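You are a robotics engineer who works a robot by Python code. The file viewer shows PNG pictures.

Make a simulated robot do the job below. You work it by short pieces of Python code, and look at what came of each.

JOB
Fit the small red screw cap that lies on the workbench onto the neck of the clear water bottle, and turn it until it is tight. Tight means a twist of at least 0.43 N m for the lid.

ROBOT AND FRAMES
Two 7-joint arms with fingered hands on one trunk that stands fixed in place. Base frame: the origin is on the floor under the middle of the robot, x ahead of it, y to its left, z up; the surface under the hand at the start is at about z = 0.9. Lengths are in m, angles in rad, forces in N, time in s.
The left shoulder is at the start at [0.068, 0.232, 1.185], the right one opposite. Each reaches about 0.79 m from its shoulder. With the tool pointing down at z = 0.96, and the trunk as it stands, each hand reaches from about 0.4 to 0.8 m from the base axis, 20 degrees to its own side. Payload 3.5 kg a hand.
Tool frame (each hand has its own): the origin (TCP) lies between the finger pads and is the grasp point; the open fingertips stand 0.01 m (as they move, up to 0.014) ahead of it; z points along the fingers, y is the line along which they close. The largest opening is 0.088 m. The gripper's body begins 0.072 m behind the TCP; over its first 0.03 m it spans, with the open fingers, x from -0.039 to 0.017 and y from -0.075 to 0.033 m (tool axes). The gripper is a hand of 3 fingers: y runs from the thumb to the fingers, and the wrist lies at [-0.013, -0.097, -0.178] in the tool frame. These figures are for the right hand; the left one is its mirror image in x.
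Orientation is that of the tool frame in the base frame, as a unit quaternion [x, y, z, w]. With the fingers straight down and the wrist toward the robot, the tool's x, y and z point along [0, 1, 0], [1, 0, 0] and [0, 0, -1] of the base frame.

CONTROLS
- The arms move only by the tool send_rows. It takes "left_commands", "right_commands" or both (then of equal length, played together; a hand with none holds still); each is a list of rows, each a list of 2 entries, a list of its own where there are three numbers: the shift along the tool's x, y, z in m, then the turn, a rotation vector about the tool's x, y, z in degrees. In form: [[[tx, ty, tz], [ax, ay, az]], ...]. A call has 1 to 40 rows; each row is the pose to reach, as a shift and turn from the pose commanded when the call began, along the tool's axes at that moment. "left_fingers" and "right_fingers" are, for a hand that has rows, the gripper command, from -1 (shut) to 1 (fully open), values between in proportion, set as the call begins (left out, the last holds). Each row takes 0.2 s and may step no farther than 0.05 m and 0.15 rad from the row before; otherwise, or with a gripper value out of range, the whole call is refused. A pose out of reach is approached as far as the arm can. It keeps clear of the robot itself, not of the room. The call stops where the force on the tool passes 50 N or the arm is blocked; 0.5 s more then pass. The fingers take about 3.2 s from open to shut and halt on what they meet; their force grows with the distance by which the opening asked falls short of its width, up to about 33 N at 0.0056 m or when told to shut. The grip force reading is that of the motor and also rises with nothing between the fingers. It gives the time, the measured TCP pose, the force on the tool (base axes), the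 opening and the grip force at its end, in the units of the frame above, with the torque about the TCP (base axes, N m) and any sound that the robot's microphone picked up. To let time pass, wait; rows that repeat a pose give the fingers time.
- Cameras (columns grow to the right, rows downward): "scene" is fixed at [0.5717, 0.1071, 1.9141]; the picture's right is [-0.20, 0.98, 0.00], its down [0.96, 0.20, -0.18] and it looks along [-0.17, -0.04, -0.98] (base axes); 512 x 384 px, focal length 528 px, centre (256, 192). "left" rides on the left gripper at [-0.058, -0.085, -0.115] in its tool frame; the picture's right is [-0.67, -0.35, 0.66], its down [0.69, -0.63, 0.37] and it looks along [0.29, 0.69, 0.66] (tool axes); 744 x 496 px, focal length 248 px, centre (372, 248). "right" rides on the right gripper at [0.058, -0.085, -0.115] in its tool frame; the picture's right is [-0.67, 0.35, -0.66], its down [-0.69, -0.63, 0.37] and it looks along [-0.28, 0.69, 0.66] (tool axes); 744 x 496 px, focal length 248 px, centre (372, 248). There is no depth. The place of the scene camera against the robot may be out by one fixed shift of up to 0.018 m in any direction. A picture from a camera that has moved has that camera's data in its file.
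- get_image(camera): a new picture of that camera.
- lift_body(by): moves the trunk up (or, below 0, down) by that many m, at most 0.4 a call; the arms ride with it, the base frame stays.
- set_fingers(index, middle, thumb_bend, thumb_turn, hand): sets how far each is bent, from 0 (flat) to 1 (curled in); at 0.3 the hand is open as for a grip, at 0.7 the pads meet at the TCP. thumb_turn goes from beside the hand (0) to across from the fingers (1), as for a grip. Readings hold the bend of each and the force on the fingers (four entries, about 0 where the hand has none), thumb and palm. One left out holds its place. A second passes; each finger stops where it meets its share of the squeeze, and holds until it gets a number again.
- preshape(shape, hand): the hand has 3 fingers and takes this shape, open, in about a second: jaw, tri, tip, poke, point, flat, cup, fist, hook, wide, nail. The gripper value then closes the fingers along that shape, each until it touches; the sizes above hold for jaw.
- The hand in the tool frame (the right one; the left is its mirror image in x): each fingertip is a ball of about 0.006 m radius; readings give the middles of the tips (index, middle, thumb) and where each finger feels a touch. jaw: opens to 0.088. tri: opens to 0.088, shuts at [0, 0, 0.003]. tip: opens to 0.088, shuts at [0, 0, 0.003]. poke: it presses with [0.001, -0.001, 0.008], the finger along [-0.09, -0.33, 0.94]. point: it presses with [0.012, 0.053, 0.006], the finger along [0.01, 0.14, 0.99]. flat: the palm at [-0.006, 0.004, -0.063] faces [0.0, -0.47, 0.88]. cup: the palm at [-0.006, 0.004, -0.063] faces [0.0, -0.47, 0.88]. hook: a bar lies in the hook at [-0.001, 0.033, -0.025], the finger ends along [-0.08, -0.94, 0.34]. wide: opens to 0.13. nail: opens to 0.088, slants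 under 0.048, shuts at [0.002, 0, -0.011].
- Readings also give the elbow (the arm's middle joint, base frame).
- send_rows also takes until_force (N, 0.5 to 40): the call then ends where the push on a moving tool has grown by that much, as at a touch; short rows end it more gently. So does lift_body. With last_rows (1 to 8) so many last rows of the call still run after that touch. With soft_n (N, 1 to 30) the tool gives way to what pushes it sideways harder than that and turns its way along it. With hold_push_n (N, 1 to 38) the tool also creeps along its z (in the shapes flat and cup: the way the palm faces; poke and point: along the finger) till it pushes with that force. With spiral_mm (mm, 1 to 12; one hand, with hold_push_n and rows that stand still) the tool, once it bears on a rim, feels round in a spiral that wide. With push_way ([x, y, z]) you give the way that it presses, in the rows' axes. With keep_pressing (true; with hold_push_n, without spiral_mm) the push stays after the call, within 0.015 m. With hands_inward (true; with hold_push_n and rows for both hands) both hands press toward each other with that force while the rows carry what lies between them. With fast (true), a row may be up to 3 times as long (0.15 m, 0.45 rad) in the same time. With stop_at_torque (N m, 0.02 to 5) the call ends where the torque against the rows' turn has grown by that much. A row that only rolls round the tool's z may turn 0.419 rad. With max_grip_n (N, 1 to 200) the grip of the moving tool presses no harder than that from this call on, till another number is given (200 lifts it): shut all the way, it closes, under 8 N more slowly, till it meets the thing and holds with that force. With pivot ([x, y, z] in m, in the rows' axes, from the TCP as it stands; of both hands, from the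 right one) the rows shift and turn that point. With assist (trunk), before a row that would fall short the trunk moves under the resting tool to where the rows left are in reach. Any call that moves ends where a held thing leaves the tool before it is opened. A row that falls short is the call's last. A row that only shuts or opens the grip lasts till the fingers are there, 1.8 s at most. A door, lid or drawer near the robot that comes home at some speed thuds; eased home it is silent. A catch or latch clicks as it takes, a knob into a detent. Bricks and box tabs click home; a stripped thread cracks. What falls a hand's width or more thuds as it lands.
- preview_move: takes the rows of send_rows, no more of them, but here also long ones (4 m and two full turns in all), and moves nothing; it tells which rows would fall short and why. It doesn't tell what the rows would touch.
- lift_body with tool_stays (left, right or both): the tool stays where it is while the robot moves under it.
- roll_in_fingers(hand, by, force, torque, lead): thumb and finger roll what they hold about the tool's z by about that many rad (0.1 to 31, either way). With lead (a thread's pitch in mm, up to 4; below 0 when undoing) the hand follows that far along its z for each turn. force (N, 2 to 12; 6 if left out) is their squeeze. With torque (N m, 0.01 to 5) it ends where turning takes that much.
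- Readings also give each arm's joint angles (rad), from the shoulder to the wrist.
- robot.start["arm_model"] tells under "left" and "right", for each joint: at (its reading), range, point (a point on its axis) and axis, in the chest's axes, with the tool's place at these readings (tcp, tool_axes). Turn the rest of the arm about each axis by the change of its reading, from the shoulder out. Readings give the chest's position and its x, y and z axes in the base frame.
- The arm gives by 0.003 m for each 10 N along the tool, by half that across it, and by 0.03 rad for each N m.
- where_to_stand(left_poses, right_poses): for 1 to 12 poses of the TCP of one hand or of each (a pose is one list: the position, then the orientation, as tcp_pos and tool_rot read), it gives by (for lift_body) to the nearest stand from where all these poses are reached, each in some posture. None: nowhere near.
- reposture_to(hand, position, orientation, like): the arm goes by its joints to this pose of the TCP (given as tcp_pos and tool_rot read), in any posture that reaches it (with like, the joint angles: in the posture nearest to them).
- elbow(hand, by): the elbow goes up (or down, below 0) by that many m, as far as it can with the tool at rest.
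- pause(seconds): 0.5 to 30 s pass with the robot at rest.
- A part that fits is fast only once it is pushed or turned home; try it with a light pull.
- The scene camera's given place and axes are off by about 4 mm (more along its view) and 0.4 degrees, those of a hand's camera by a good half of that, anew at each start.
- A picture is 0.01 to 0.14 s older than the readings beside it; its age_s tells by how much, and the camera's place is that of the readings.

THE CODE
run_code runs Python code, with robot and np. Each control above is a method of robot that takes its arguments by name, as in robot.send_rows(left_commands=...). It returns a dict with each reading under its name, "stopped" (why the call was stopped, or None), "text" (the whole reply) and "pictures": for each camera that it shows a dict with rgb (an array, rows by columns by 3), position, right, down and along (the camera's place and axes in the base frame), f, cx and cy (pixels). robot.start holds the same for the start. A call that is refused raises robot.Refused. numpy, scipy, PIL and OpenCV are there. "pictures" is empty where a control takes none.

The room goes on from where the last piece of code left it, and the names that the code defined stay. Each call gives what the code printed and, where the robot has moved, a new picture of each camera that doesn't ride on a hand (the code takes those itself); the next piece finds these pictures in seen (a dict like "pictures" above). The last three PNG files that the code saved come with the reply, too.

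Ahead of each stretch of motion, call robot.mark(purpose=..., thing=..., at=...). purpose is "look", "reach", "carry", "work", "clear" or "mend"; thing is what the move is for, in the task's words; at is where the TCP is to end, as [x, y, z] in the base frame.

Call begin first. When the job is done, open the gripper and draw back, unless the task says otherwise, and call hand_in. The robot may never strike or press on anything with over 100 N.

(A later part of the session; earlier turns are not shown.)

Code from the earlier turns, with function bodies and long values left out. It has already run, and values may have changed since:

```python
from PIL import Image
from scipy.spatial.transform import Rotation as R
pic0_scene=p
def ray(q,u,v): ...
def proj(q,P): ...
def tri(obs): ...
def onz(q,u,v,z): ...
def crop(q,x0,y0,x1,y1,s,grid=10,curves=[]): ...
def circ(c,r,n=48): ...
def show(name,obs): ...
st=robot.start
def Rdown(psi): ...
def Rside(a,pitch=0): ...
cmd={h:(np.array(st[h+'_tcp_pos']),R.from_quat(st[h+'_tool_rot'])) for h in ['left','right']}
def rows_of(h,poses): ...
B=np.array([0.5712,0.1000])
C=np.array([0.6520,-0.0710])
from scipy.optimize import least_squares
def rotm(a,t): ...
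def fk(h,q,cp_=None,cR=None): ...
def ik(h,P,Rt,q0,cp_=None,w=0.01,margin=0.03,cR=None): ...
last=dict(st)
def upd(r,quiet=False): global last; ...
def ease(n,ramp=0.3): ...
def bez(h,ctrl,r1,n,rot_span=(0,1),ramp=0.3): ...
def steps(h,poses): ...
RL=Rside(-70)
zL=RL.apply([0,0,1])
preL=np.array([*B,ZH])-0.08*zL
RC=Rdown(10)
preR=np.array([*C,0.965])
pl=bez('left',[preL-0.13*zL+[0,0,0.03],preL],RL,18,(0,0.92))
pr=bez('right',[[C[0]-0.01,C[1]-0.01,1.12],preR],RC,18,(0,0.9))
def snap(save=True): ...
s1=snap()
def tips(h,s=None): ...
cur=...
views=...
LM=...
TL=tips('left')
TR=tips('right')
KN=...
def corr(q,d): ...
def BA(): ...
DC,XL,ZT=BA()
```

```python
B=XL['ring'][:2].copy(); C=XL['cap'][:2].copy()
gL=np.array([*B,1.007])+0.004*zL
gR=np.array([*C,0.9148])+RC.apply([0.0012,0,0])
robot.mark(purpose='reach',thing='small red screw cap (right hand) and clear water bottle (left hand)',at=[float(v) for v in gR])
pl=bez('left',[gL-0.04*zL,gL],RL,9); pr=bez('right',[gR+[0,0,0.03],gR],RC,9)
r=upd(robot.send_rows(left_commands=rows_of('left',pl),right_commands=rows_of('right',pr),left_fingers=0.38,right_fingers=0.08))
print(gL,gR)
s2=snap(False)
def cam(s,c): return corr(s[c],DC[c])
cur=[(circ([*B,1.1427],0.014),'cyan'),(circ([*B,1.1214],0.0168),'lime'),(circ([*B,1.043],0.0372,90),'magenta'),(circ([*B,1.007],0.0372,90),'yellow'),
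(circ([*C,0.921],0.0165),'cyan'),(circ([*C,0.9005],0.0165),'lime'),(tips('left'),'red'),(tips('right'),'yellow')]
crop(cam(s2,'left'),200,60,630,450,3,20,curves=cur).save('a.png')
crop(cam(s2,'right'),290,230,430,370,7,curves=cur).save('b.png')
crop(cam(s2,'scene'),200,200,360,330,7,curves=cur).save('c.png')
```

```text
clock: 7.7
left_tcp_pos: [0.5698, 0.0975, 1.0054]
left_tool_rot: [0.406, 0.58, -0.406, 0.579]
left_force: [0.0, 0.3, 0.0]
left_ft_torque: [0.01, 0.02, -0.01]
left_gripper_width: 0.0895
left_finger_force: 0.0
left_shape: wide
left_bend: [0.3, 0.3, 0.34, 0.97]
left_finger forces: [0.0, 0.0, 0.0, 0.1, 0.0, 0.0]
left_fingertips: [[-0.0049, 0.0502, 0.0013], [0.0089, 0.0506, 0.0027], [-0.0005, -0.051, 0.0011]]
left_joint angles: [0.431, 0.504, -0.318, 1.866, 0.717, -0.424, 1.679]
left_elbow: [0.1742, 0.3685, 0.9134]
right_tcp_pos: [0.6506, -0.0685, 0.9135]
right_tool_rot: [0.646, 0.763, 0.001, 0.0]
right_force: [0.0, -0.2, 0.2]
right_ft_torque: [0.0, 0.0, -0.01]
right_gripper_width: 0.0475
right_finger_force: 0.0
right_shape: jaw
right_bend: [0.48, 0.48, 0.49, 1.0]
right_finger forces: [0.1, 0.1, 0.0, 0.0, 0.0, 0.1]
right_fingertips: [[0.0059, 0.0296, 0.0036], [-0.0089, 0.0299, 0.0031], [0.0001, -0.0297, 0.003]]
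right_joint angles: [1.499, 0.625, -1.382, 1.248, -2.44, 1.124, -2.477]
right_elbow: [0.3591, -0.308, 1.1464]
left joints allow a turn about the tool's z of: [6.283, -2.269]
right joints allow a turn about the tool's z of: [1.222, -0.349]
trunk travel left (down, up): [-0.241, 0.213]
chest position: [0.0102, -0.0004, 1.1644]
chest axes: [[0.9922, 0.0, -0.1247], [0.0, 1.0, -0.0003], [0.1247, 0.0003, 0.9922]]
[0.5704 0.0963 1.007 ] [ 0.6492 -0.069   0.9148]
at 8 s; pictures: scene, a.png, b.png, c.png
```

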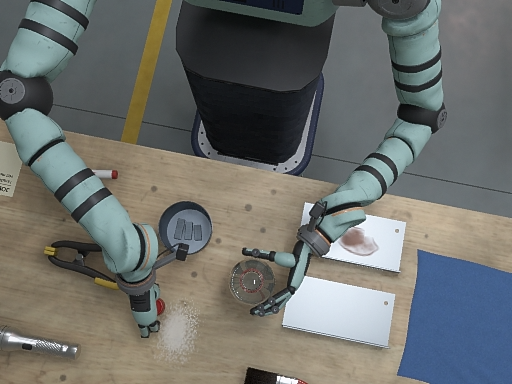

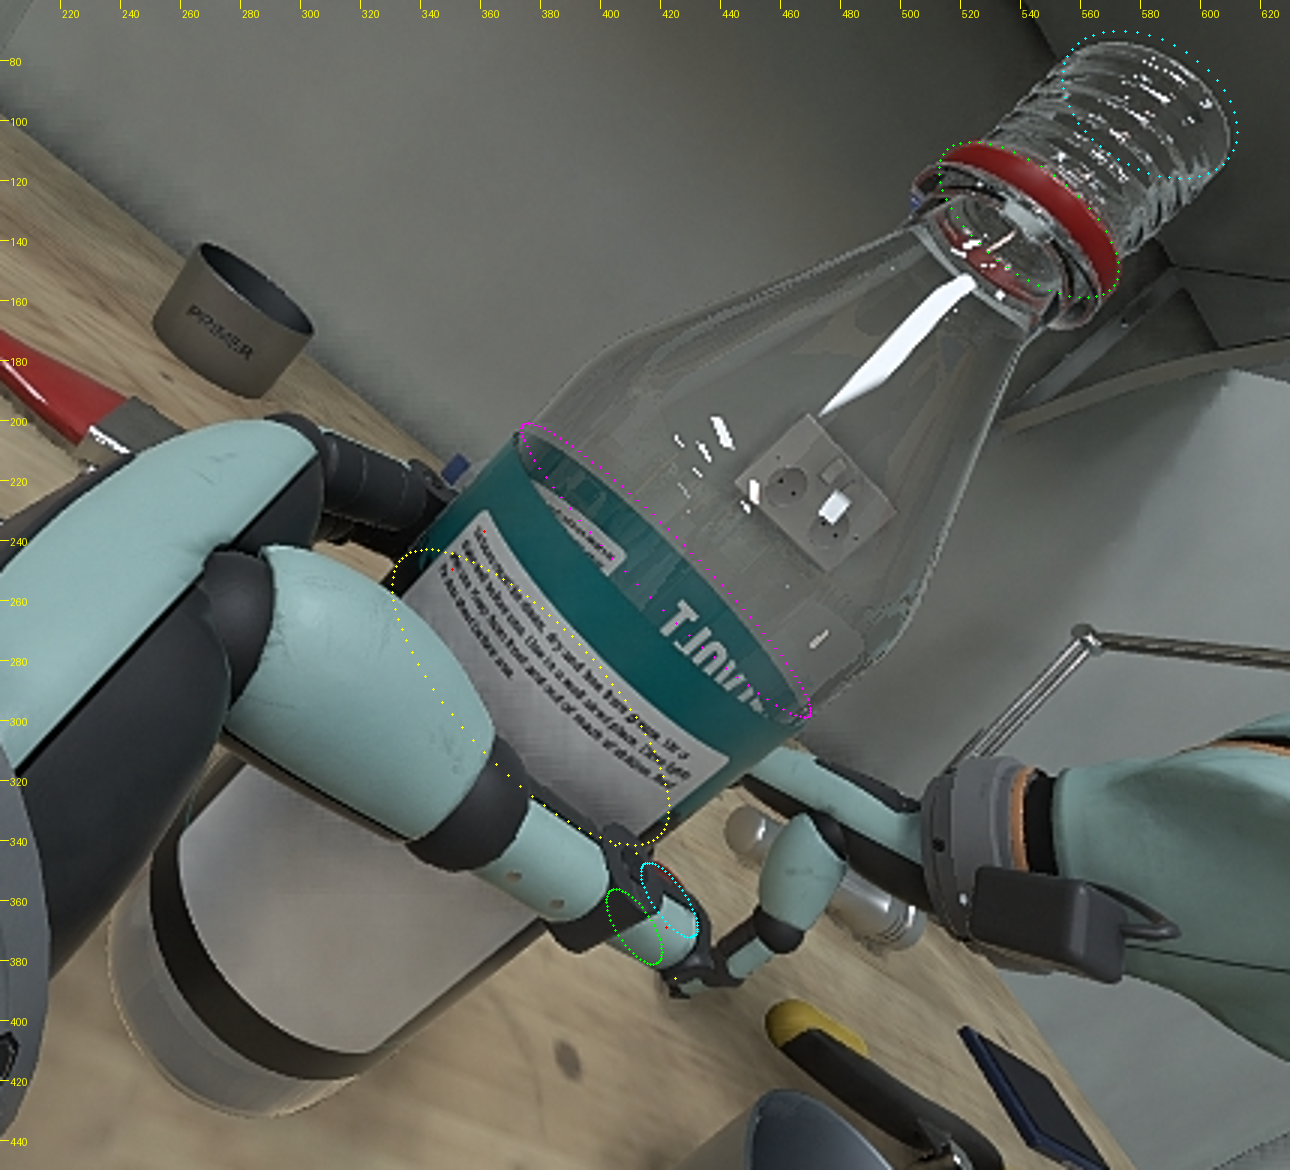

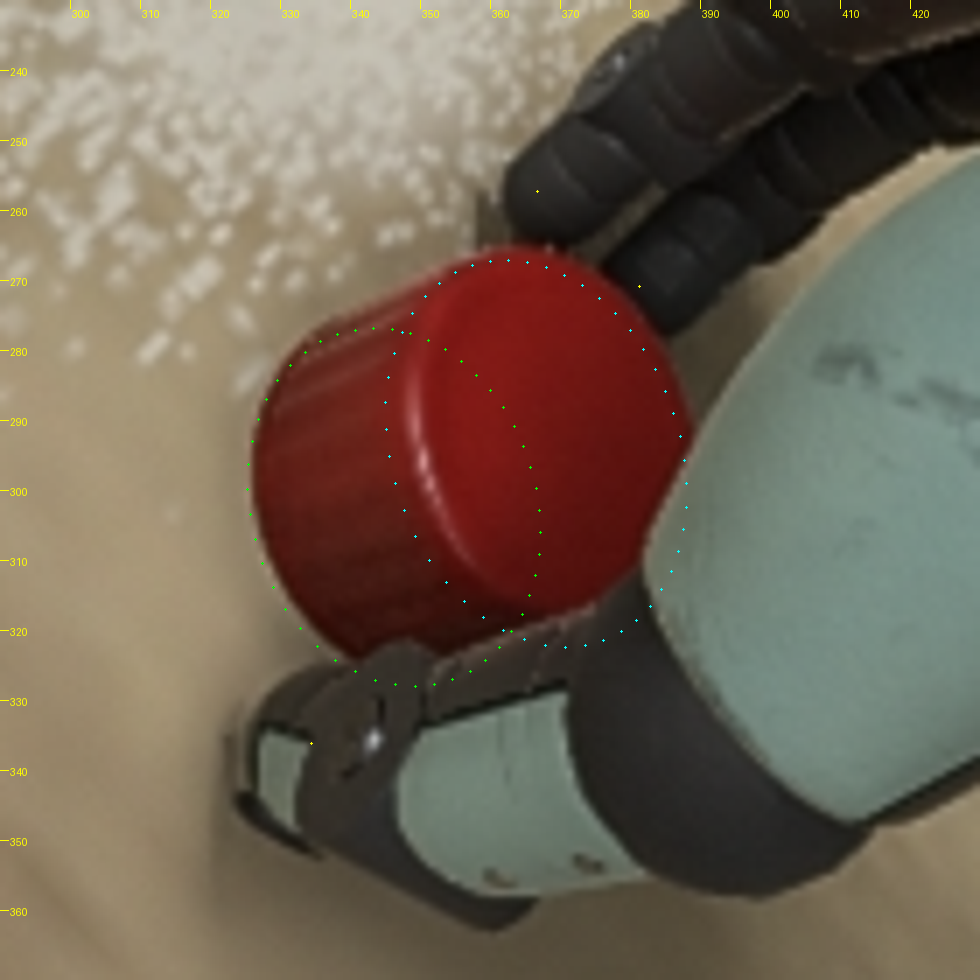

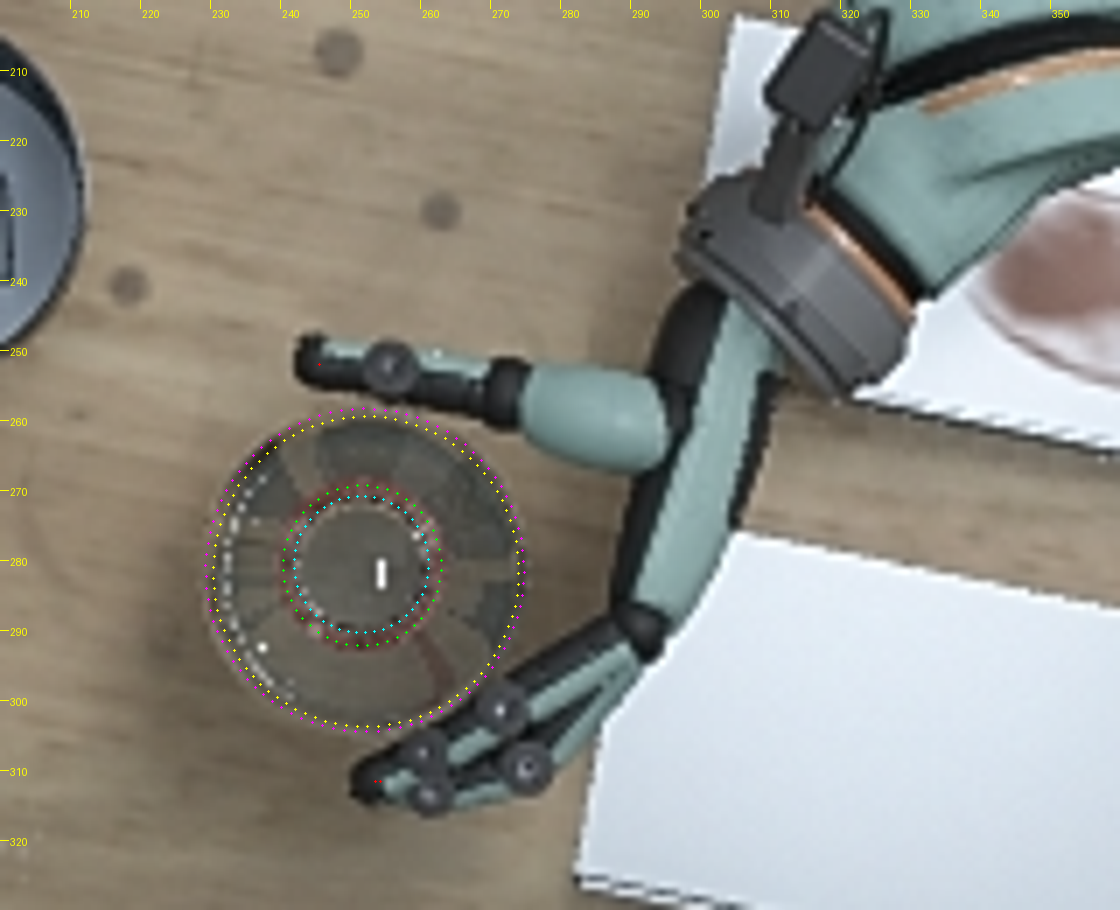

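```python
Z=[[0,0,0],[0,0,0]]
r=upd(robot.send_rows(left_commands=[Z],right_commands=[Z],left_fingers=-1,right_fingers=-1,max_grip_n=16))
s3=snap(False)
cur=cur[:6]+[(tips('left'),'red'),(tips('right'),'yellow')]
crop(cam(s3,'left'),200,60,630,450,3,20,curves=cur).save('a.png')
crop(cam(s3,'right'),290,230,430,370,7,curves=cur).save('b.png')
crop(cam(s3,'scene'),200,200,360,330,7,curves=cur).save('c.png')
```

```text
clock: 9.4
left_tcp_pos: [0.5696, 0.0976, 1.0056]
left_tool_rot: [0.406, 0.58, -0.406, 0.579]
left_force: [-0.2, -0.6, -0.7]
left_mean force: [0.28, 0.0, 0.08]
left_ft_torque: [0.03, 0.01, -0.01]
left_gripper_width: 0.0669
left_finger_force: 16.3
left_shape: wide
left_bend: [0.39, 0.4, 0.41, 0.99]
left_finger forces: [9.5, 5.4, 0.0, 0.0, 14.9, 0.0]
left_fingertips: [[-0.0054, 0.0399, 0.0026], [0.0096, 0.0396, 0.0028], [0.0006, -0.0384, 0.0028]]
left_touch: [[-0.0051, 0.0361, 0.002], [0.0088, 0.0357, 0.0028], [0.0, -0.0356, 0.0033]]
left_joint angles: [0.431, 0.506, -0.318, 1.866, 0.719, -0.424, 1.679]
left_elbow: [0.1742, 0.3685, 0.9134]
right_tcp_pos: [0.6506, -0.0687, 0.9132]
right_tool_rot: [0.646, 0.763, 0.001, 0.001]
right_force: [-0.4, 0.0, -0.2]
right_mean force: [0.26, 0.29, -0.04]
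right_ft_torque: [0.01, 0.0, -0.01]
right_gripper_width: 0.026
right_finger_force: 15.7
right_shape: jaw
right_bend: [0.59, 0.59, 0.56, 1.0]
right_finger forces: [9.5, 4.7, 0.1, 0.1, 14.3, 0.1]
right_fingertips: [[0.0045, 0.0182, 0.0037], [-0.0101, 0.018, 0.0032], [-0.0004, -0.0209, 0.0014]]
right_touch: [[0.0045, 0.0149, 0.0052], [-0.0073, 0.0149, 0.0022], [0.0001, -0.0184, 0.0022]]
right_joint angles: [1.499, 0.623, -1.382, 1.244, -2.44, 1.124, -2.477]
right_elbow: [0.3613, -0.3065, 1.1477]
left joints allow a turn about the tool's z of: [6.283, -2.269]
right joints allow a turn about the tool's z of: [1.222, -0.349]
trunk travel left (down, up): [-0.241, 0.213]
chest position: [0.0101, -0.0003, 1.1644]
chest axes: [[0.9922, 0.0, -0.1246], [0.0, 1.0, -0.0004], [0.1246, 0.0004, 0.9922]]
at 9 s; pictures: scene, a.png, b.png, c.png
```

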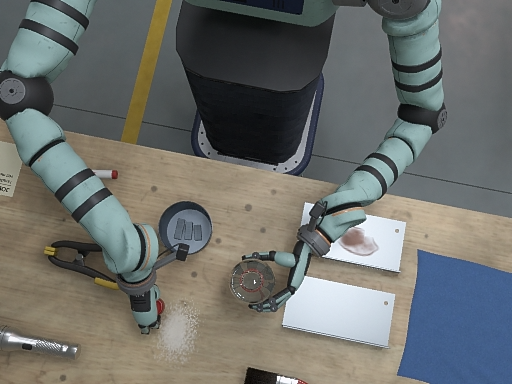

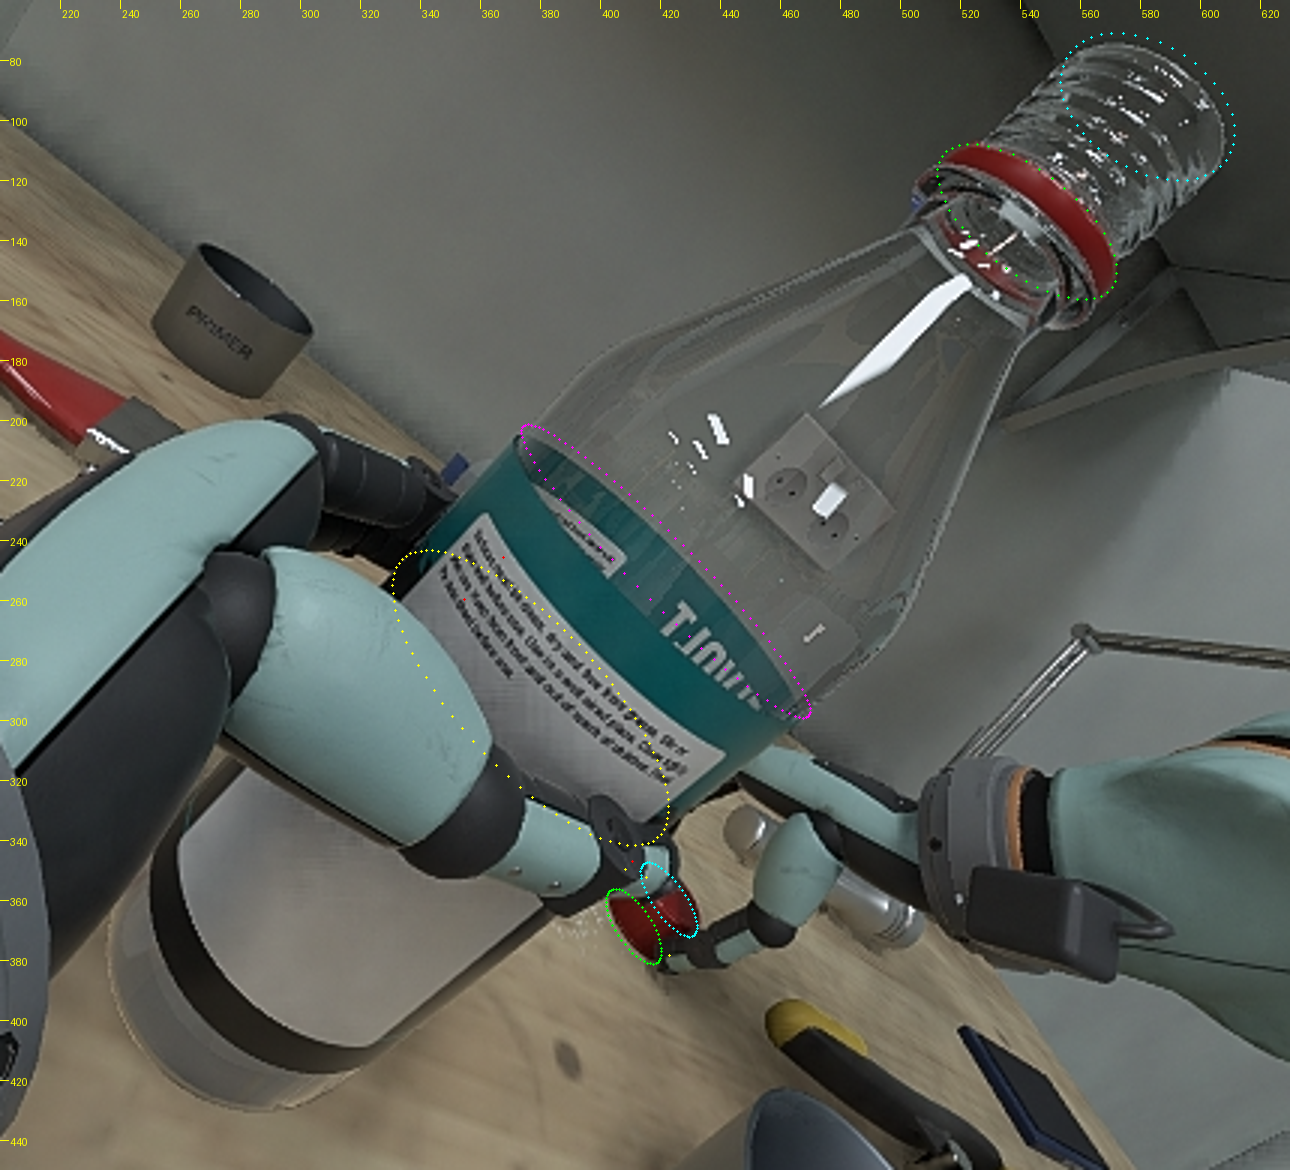

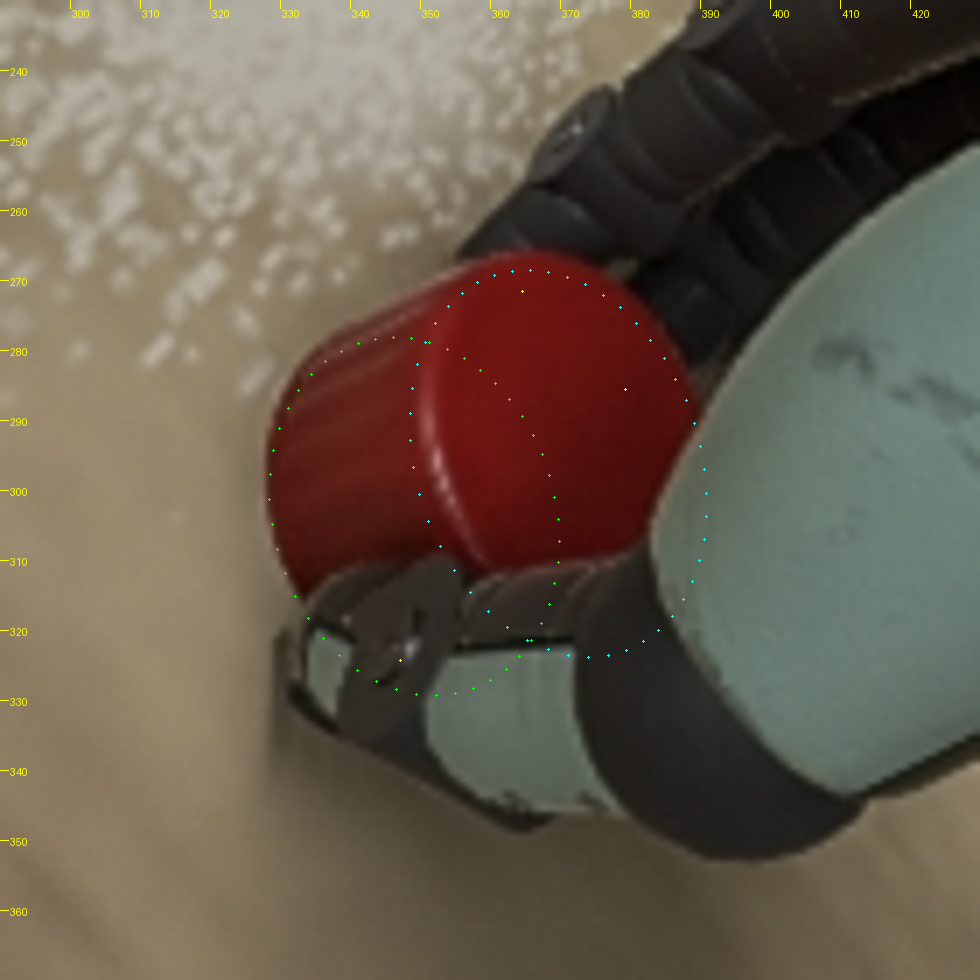

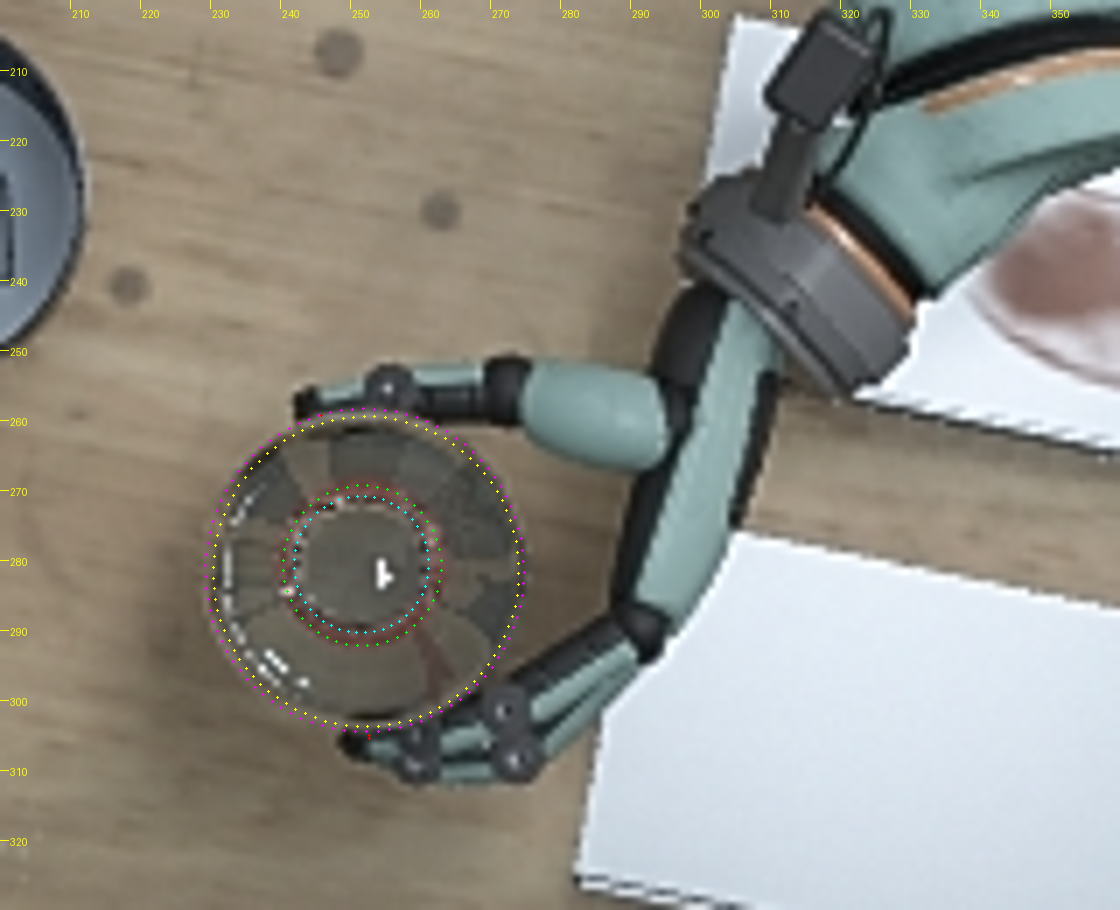

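```python
capT=np.array([-0.0012,-0.0012,0.0127])
PS=34
R1_=Rdown(PS); hov=np.array([*B,1.142+0.009])-R1_.apply(capT)
p0=cmd['right'][0]
pr=bez('right',[[p0[0],p0[1],1.20],[hov[0]+0.005,hov[1]-0.012,1.27],hov],R1_,18,(0.05,0.9))
print(steps('right',pr))
for P,_ in pr: print(np.round(P,3),round(np.linalg.norm(P[:2]-B),3))
seq=[34,20,5,-10,-20,-25,-30,-35,-40]
print(robot.preview_move(right_commands=rows_of('right',pr+[(hov-[0,0,0.025],Rdown(s)) for s in seq]))['text'])
```

```text
(np.float64(0.030389449689428204), 0.03575059564031178)
[ 0.651 -0.069  0.918] 0.187
[ 0.651 -0.069  0.93 ] 0.187
[ 0.65  -0.068  0.951] 0.186
[ 0.649 -0.066  0.976] 0.184
[ 0.648 -0.063  1.005] 0.181
[ 0.645 -0.058  1.035] 0.175
[ 0.642 -0.051  1.065] 0.168
[ 0.638 -0.042  1.093] 0.158
[ 0.632 -0.031  1.121] 0.146
[ 0.626 -0.017  1.148] 0.13
[ 0.618 -0.001  1.172] 0.112
[0.608 0.019 1.192] 0.09
[0.597 0.043 1.207] 0.063
[0.585 0.069 1.21 ] 0.035
[0.575 0.089 1.198] 0.013
[0.571 0.098 1.18 ] 0.003
[0.57  0.101 1.168] 0.001
[0.569 0.102 1.164] 0.002
right hand would fall short: row 12, 13, 14, 15, 24, 27 (row 12: joint 7 at its end (1 is at the shoulder); short by 0.014 m and 0.017 rad; no clear posture reaches the last pose from here; it does with the tool turned by [0.209, -0.175, 0.0] rad about the base axes; with assist the robot looks for a place from which the rows are in reach)
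right fingertips at the last pose, as now bent (base frame): [[0.586, 0.094, 1.135], [0.576, 0.083, 1.136], [0.553, 0.115, 1.137]]
at 9 s; pictures: scene
```

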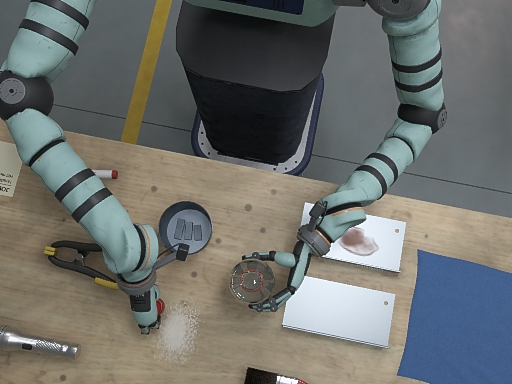

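```python
PS=28
R1_=Rdown(PS); hov=np.array([*B,1.142+0.009])-R1_.apply(capT)
pr=bez('right',[[p0[0],p0[1],1.19],[hov[0]+0.005,hov[1]-0.012,1.255],hov],R1_,17,(0.1,1.0))
pv=robot.preview_move(right_commands=rows_of('right',pr))['text'];print(pv)
if 'every row' in pv:
    robot.mark(purpose='carry',thing='small red screw cap',at=[float(v) for v in hov-[0,0,0.02]])
    r=upd(robot.send_rows(right_commands=rows_of('right',pr)))
    print(hov)
    s4=snap()
```

```text
every row is in reach
right fingertips at the last pose, as now bent (base frame): [[0.582, 0.115, 1.16], [0.59, 0.102, 1.161], [0.551, 0.092, 1.162]]
clock: 11.7
left_tcp_pos: [0.5698, 0.0976, 1.0056]
left_tool_rot: [0.406, 0.58, -0.406, 0.579]
left_force: [-1.7, 0.4, 0.6]
left_ft_torque: [0.0, 0.0, -0.04]
left_gripper_width: 0.0669
left_finger_force: 16.3
left_shape: wide
left_bend: [0.4, 0.4, 0.41, 0.99]
left_finger forces: [9.4, 5.3, 0.1, 0.1, 15.5, 0.1]
left_fingertips: [[-0.0054, 0.0399, 0.0026], [0.0096, 0.0396, 0.0028], [0.0006, -0.0384, 0.0028]]
left_touch: [[-0.0049, 0.0364, 0.0018], [0.0093, 0.0356, 0.0035], [0.0001, -0.0345, 0.0033]]
left_joint angles: [0.431, 0.504, -0.318, 1.864, 0.717, -0.422, 1.679]
left_elbow: [0.1758, 0.3658, 0.9154]
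right_tcp_pos: [0.6329, -0.0293, 1.1152]
right_tool_rot: [0.586, 0.811, -0.001, 0.0]
right_force: [0.3, 0.2, -0.3]
right_ft_torque: [-0.01, 0.01, -0.01]
right_gripper_width: 0.0037
right_finger_force: 0.2
right_shape: jaw
right_bend: [0.68, 0.68, 0.68, 1.0]
right_finger forces: [0.1, 0.0, 0.0, 0.0, 0.1, 0.0]
right_fingertips: [[0.0055, 0.0069, 0.0039], [-0.0086, 0.008, 0.0031], [-0.0003, -0.0083, 0.002]]
right_joint angles: [1.829, 0.674, -1.271, 1.239, -2.185, 1.414, -2.843]
right_elbow: [0.3542, -0.2894, 1.2498]
right joints allow a turn about the tool's z of: [1.396, -0.175]
trunk travel left (down, up): [-0.242, 0.213]
chest position: [0.01, -0.0003, 1.1648]
chest axes: [[0.9923, -0.0001, -0.1242], [0.0, 1.0, -0.0004], [0.1242, 0.0004, 0.9923]]
heard: thud
stopped in row 9 (right hand): the held thing left the tool; the commanded pose is now the measured one
[0.5695 0.1017 1.1637]
at 12 s; pictures: scene, left.png, right.png, scene.png
```

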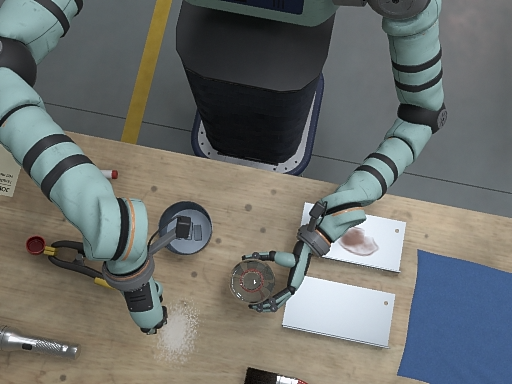

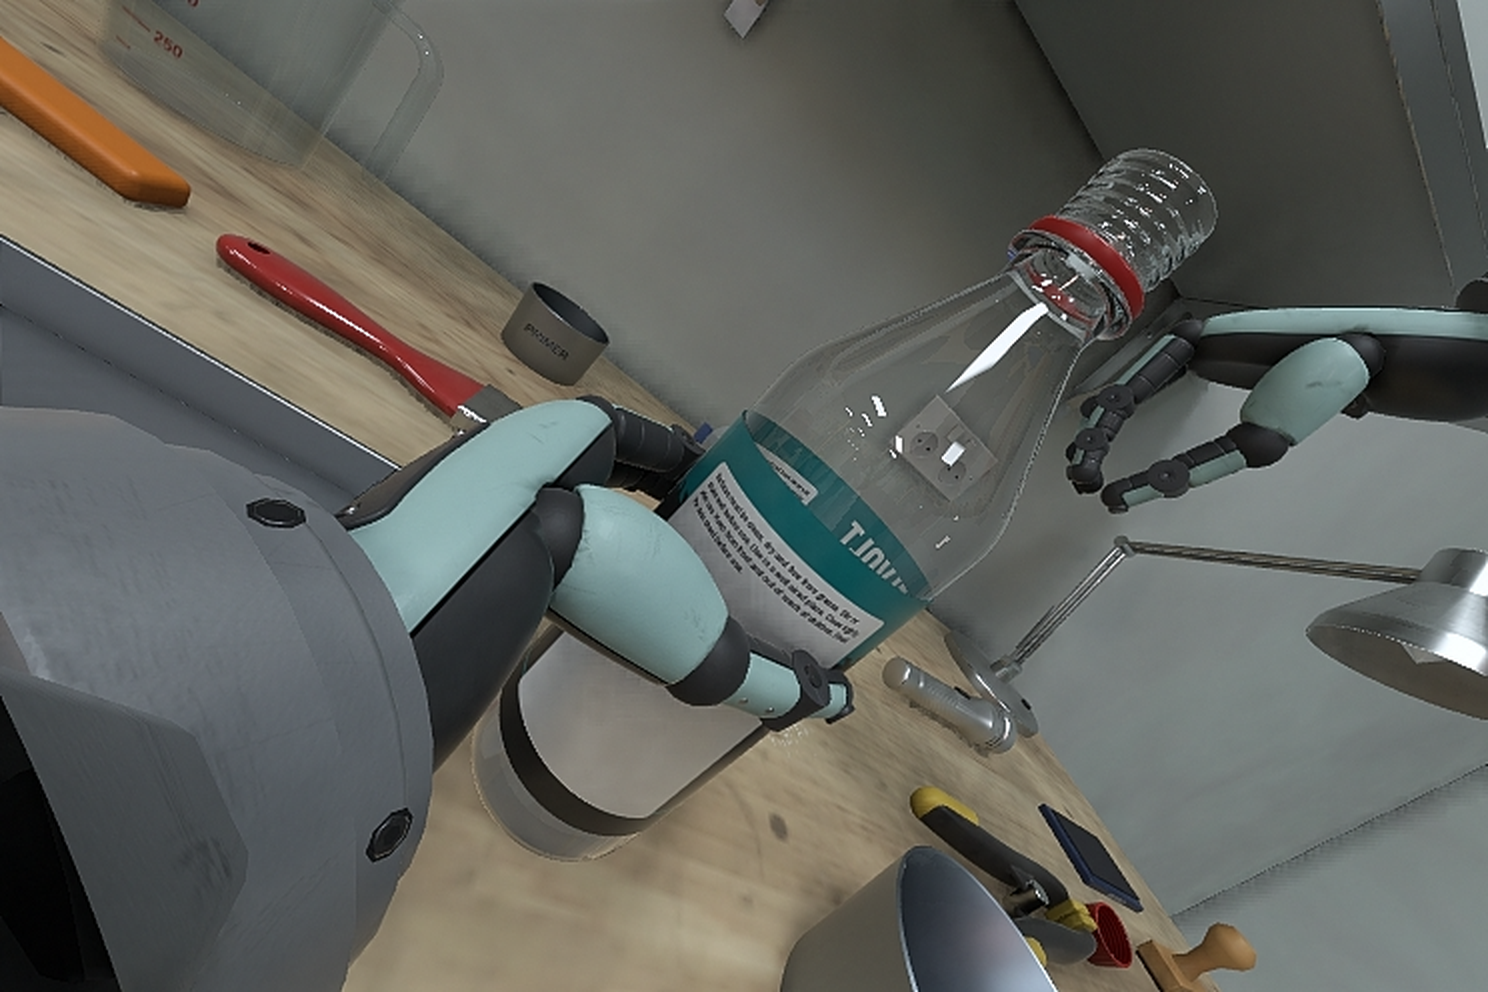

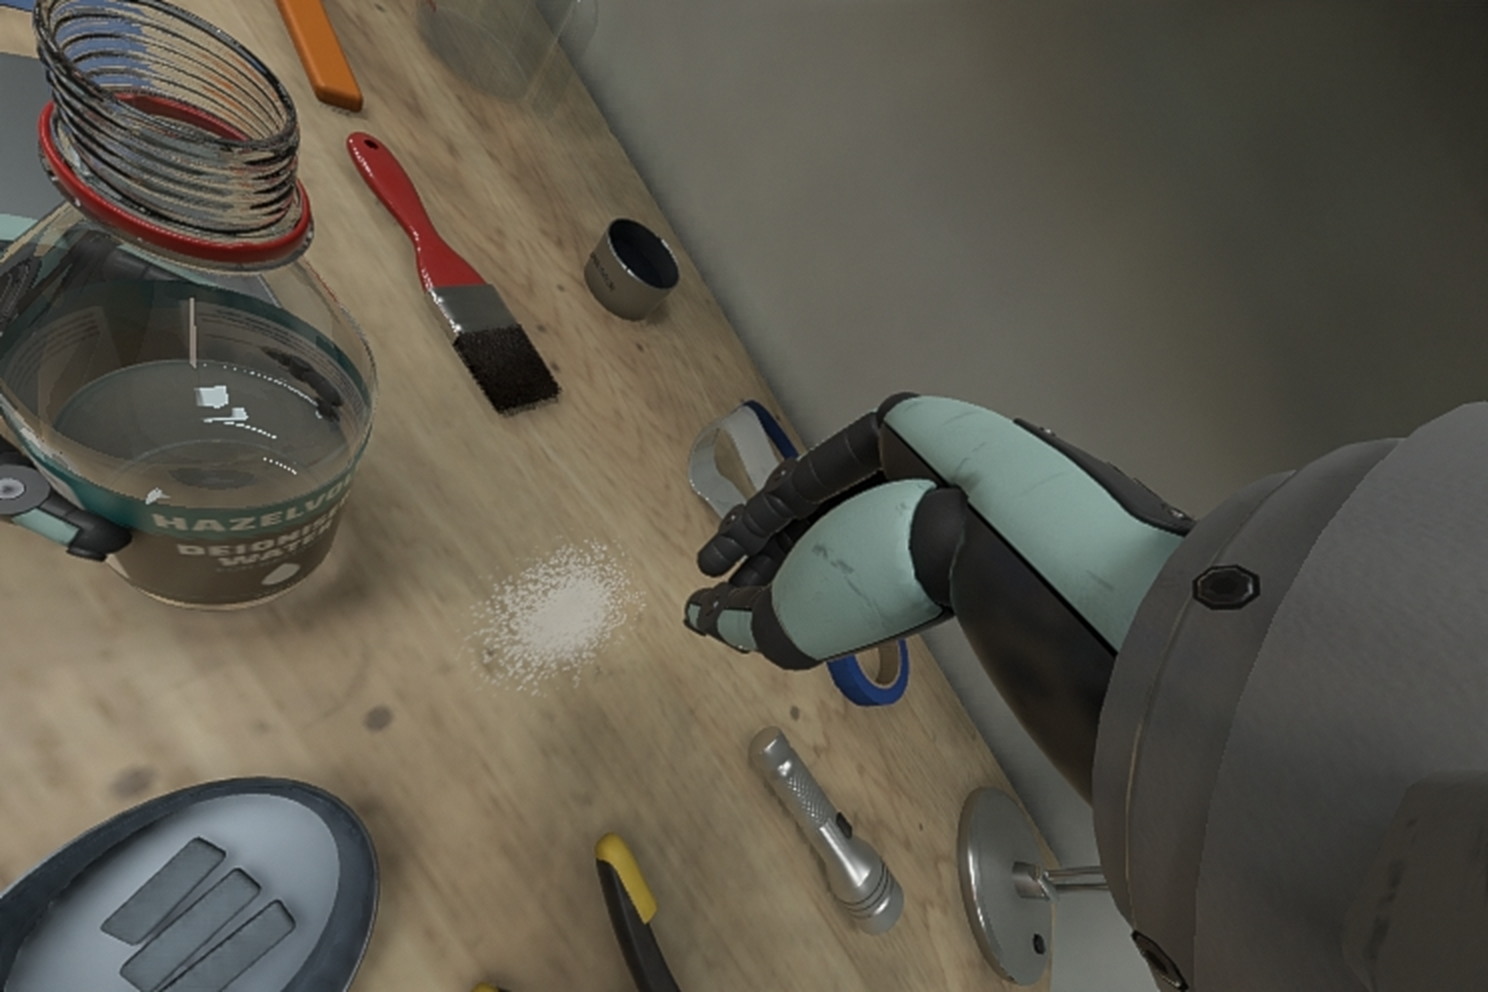

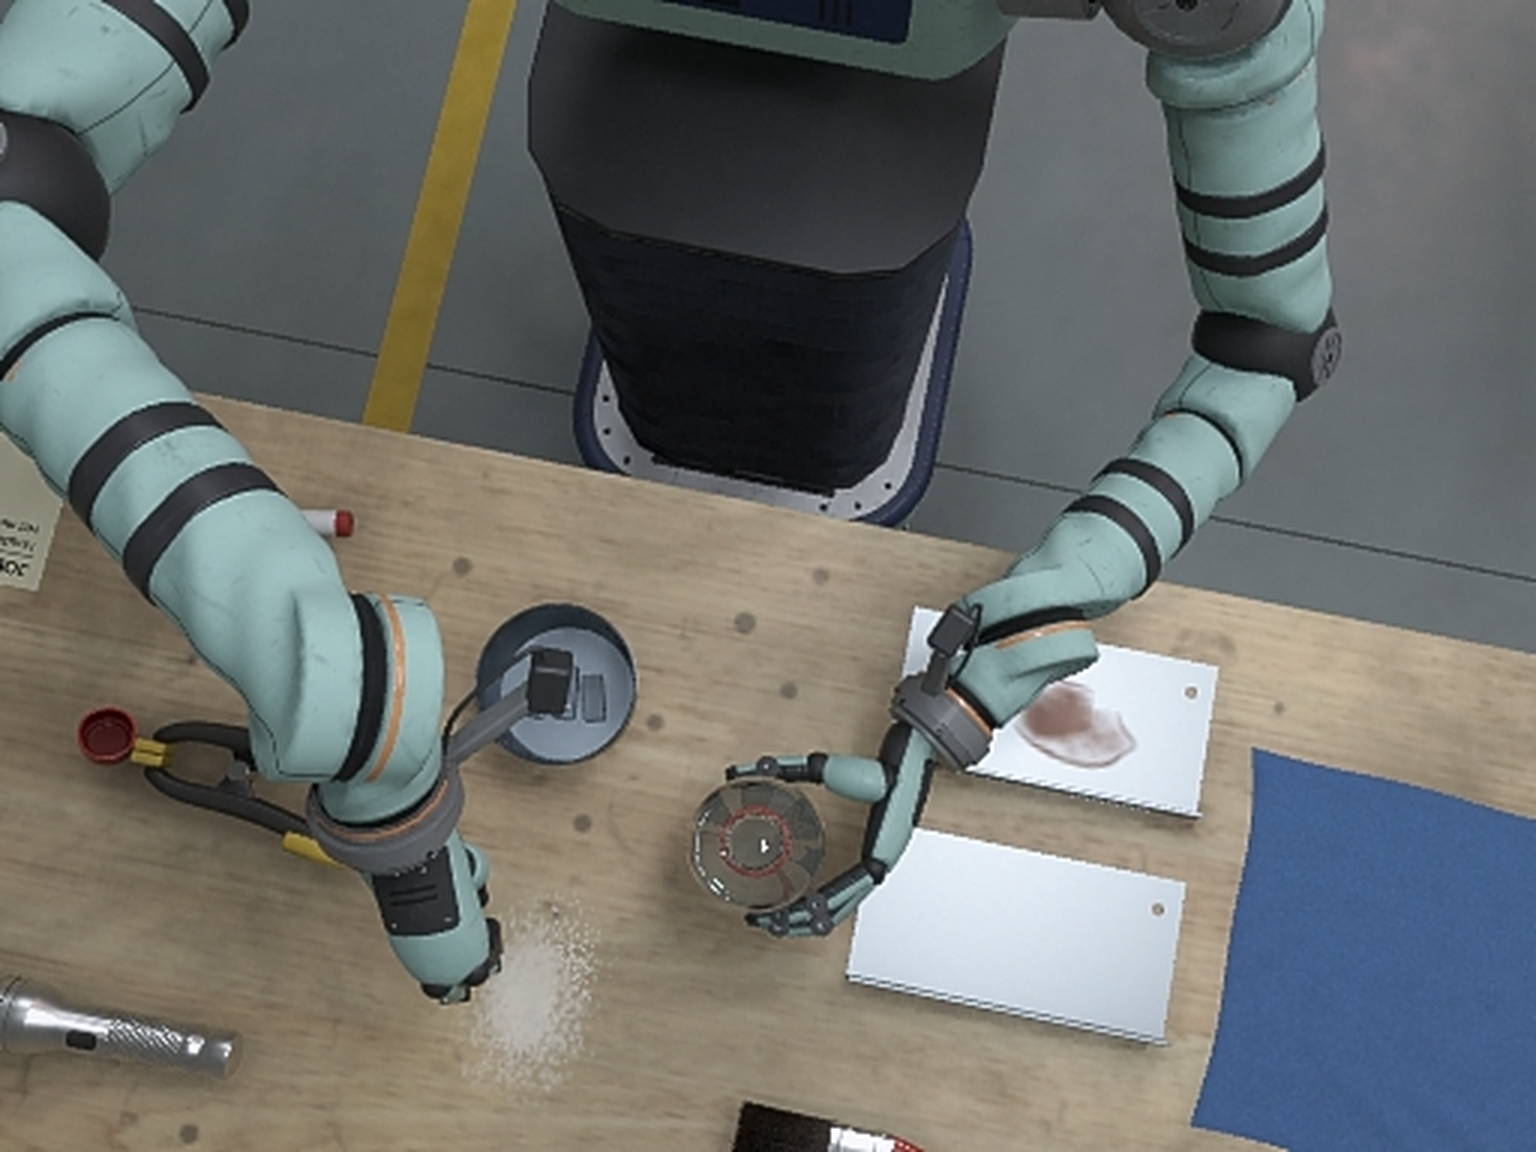

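```python
s5=snap(False)
L5,R5,S5=cam(s5,'left'),cam(s5,'right'),cam(s5,'scene')
print('cap scene',onz(S5,108/3,735/3,0.921))
print('cap L',onz(L5,1110/2,933/2,0.921), tri([(S5,108/3,735/3),(L5,1110/2,933/2)]))
L1=cam(s1,'left')
for n,(u,v) in dict(a=(1140,948),b=(1165,991),pad1=(1040,808),pad2=(1085,880),pad3=(1135,910)).items(): print('L5',n,onz(L5,u/2,v/2,0.9005))
for n,(u,v) in dict(a=(1149,935),b=(1172,968),c=(1200,982),pad1=(1060,810),pad2=(1098,872),pad3=(1145,900)).items(): print('L1',n,onz(L1,u/2,v/2,0.9005))
print('knob',tri([(L1,1232/2,932/2),(L5,1230/2,948/2)]))
print('R0 orange',onz(corr(pic0_right,DC['right']),763/2,721/2,0.91))
for n,(u,v) in dict(jaw1=(133,742),jaw2=(133,762),jaw3=(166,745),arm1=(190,722),arm2=(170,797),h1=(392,735),h2=(360,860),pen1=(141,517),pen2=(353,523)).items(): print('S',n,onz(S5,u/3,v/3,0.915))
crop(S5,10,215,140,300,8).save('a.png')
crop(L5,500,390,660,496,7).save('b.png')
crop(pic0_scene,10,215,140,300,8).save('c.png')
```

```text
cap scene [ 0.5813 -0.3144  0.921 ]
cap L [ 0.588  -0.3343  0.921 ] (array([ 0.5815, -0.3116,  0.9274]), [array([0. , 0.1]), array([0.1, 0.2])])
L5 a [ 0.6077 -0.4641  0.9005]
L5 b [ 0.579  -0.4578  0.9005]
L5 pad1 [ 0.7155 -0.4255  0.9005]
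L5 pad2 [ 0.6511 -0.4276  0.9005]
L5 pad3 [ 0.648  -0.5275  0.9005]
L1 a [ 0.6048 -0.4541  0.9005]
L1 b [ 0.5809 -0.4582  0.9005]
L1 c [ 0.5802 -0.5243  0.9005]
L1 pad1 [ 0.7147 -0.4274  0.9005]
L1 pad2 [ 0.6504 -0.4196  0.9005]
L1 pad3 [ 0.6492 -0.5299  0.9005]
knob (array([ 0.5791, -0.4288,  0.9679]), [array([-0.2, -0.1]), array([0.2, 0.2])])
R0 orange [ 0.5824 -0.5001  0.91  ]
S jaw1 [ 0.5825 -0.3003  0.915 ]
S jaw2 [ 0.5947 -0.2969  0.915 ]
S jaw3 [ 0.5803 -0.2793  0.915 ]
S arm1 [ 0.5632 -0.2682  0.915 ]
S arm2 [ 0.6113 -0.2683  0.915 ]
S h1 [ 0.5463 -0.1406  0.915 ]
S h2 [ 0.6259 -0.1419  0.915 ]
S pen1 [ 0.4408 -0.3336  0.915 ]
S pen2 [ 0.4178 -0.1978  0.915 ]
at 12 s; pictures: a.png, b.png, c.png
```

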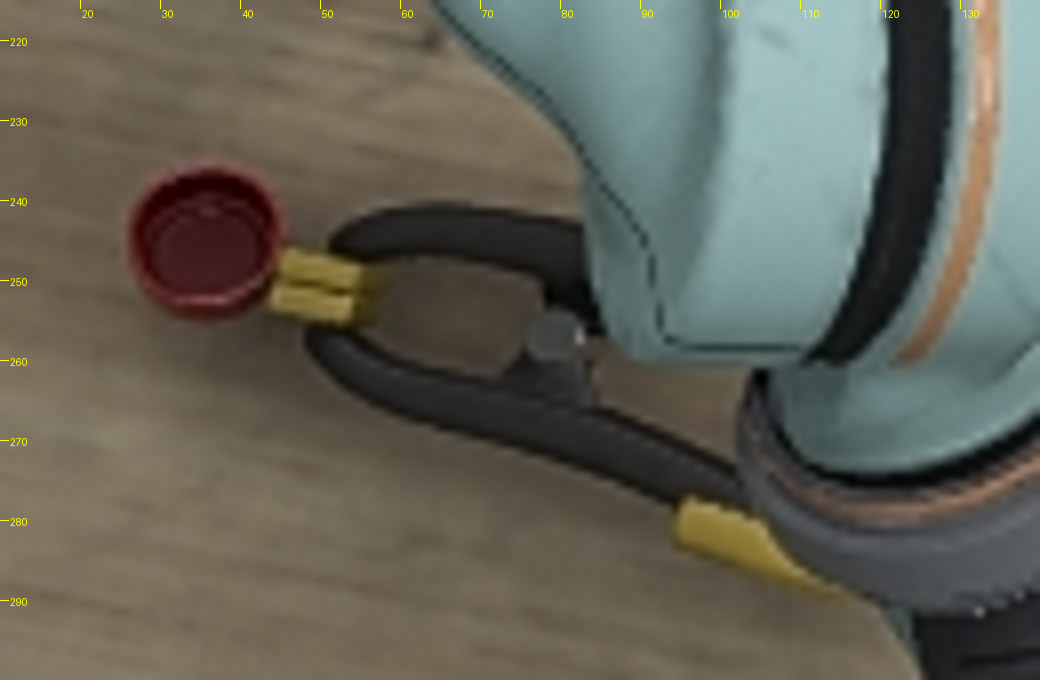

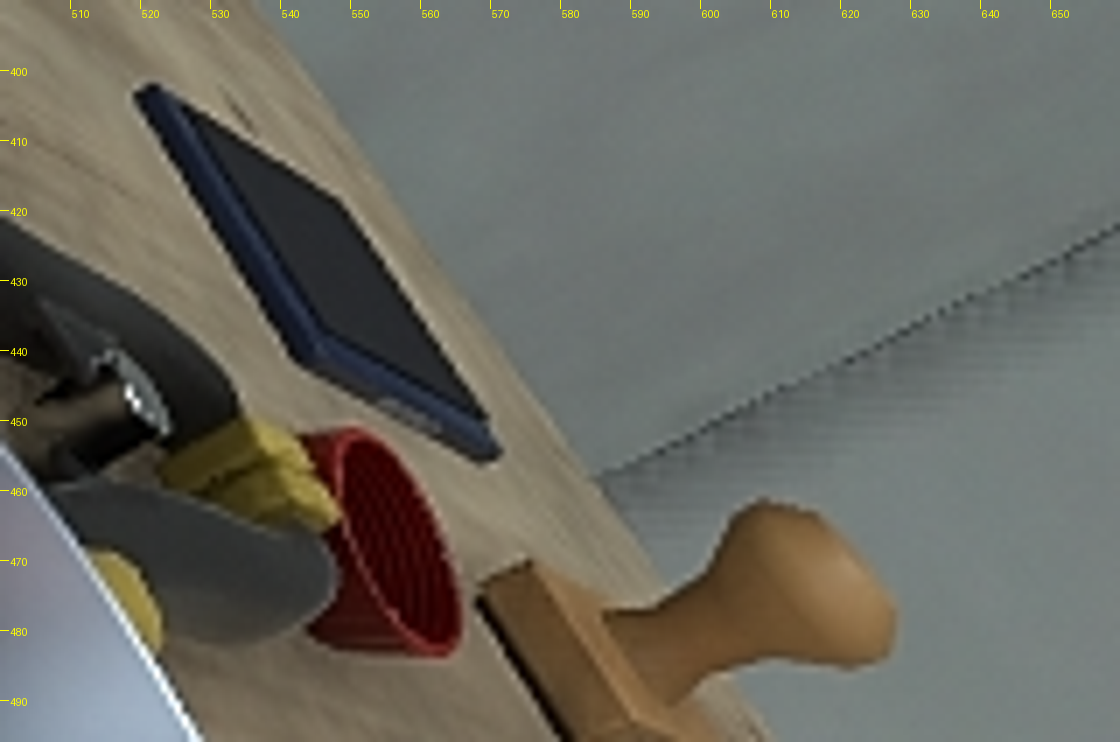

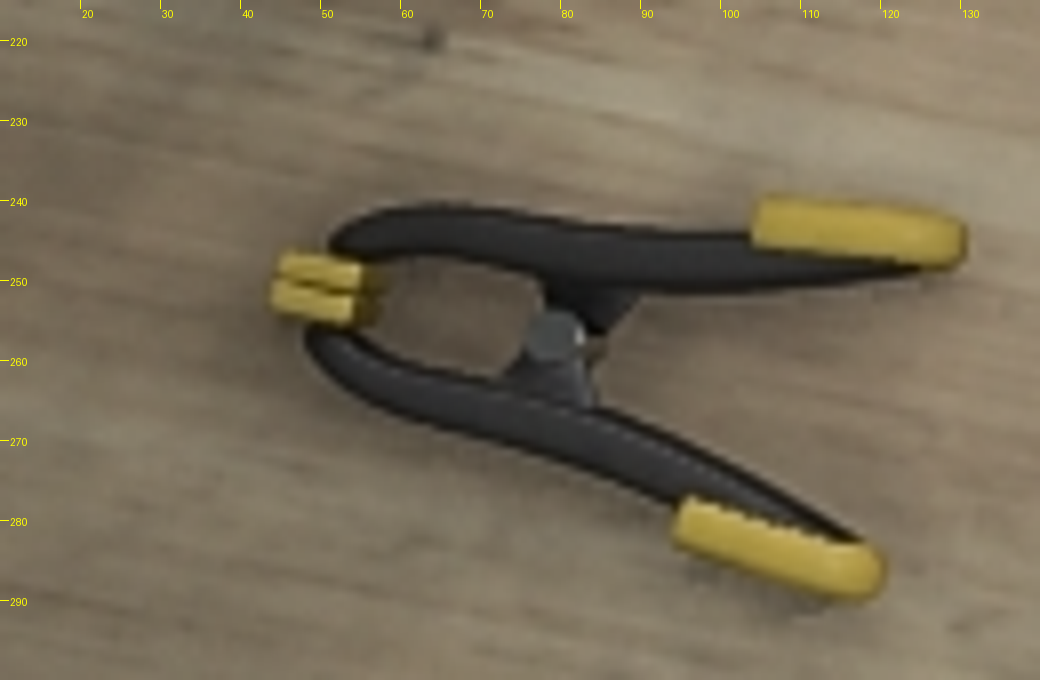

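```python
C2=np.array([0.5813,-0.3135])
cur=[(circ([*C2,0.921],0.0165),'cyan'),(circ([*C2,0.9005],0.0165),'lime')]
def side(*ims):
    W=sum(i.width for i in ims);H=max(i.height for i in ims);o=Image.new('RGB',(W,H));x=0
    for i in ims:o.paste(i,(x,0));x+=i.width
    return o
def avg(c,n=6,gain=1.0):
    ps=[robot.get_image(camera=c)['pictures'][c] for _ in range(n)]
    q=dict(ps[0]); q['rgb']=np.clip(np.mean([p_['rgb'].astype(float) for p_ in ps],0)*gain,0,255).astype(np.uint8); return corr(q,DC[c])
Sa,La=avg('scene',gain=1.8),avg('left',gain=1.6)
side(crop(cam(s4,'scene'),18,228,60,264,18,5),crop(Sa,18,228,60,264,18,5,curves=cur)).save('a.png')
side(crop(cam(s4,'left'),530,444,572,490,18,5),crop(La,530,444,572,490,18,5,curves=cur)).save('b.png')
```

```text
at 12 s; pictures: a.png, b.png
```

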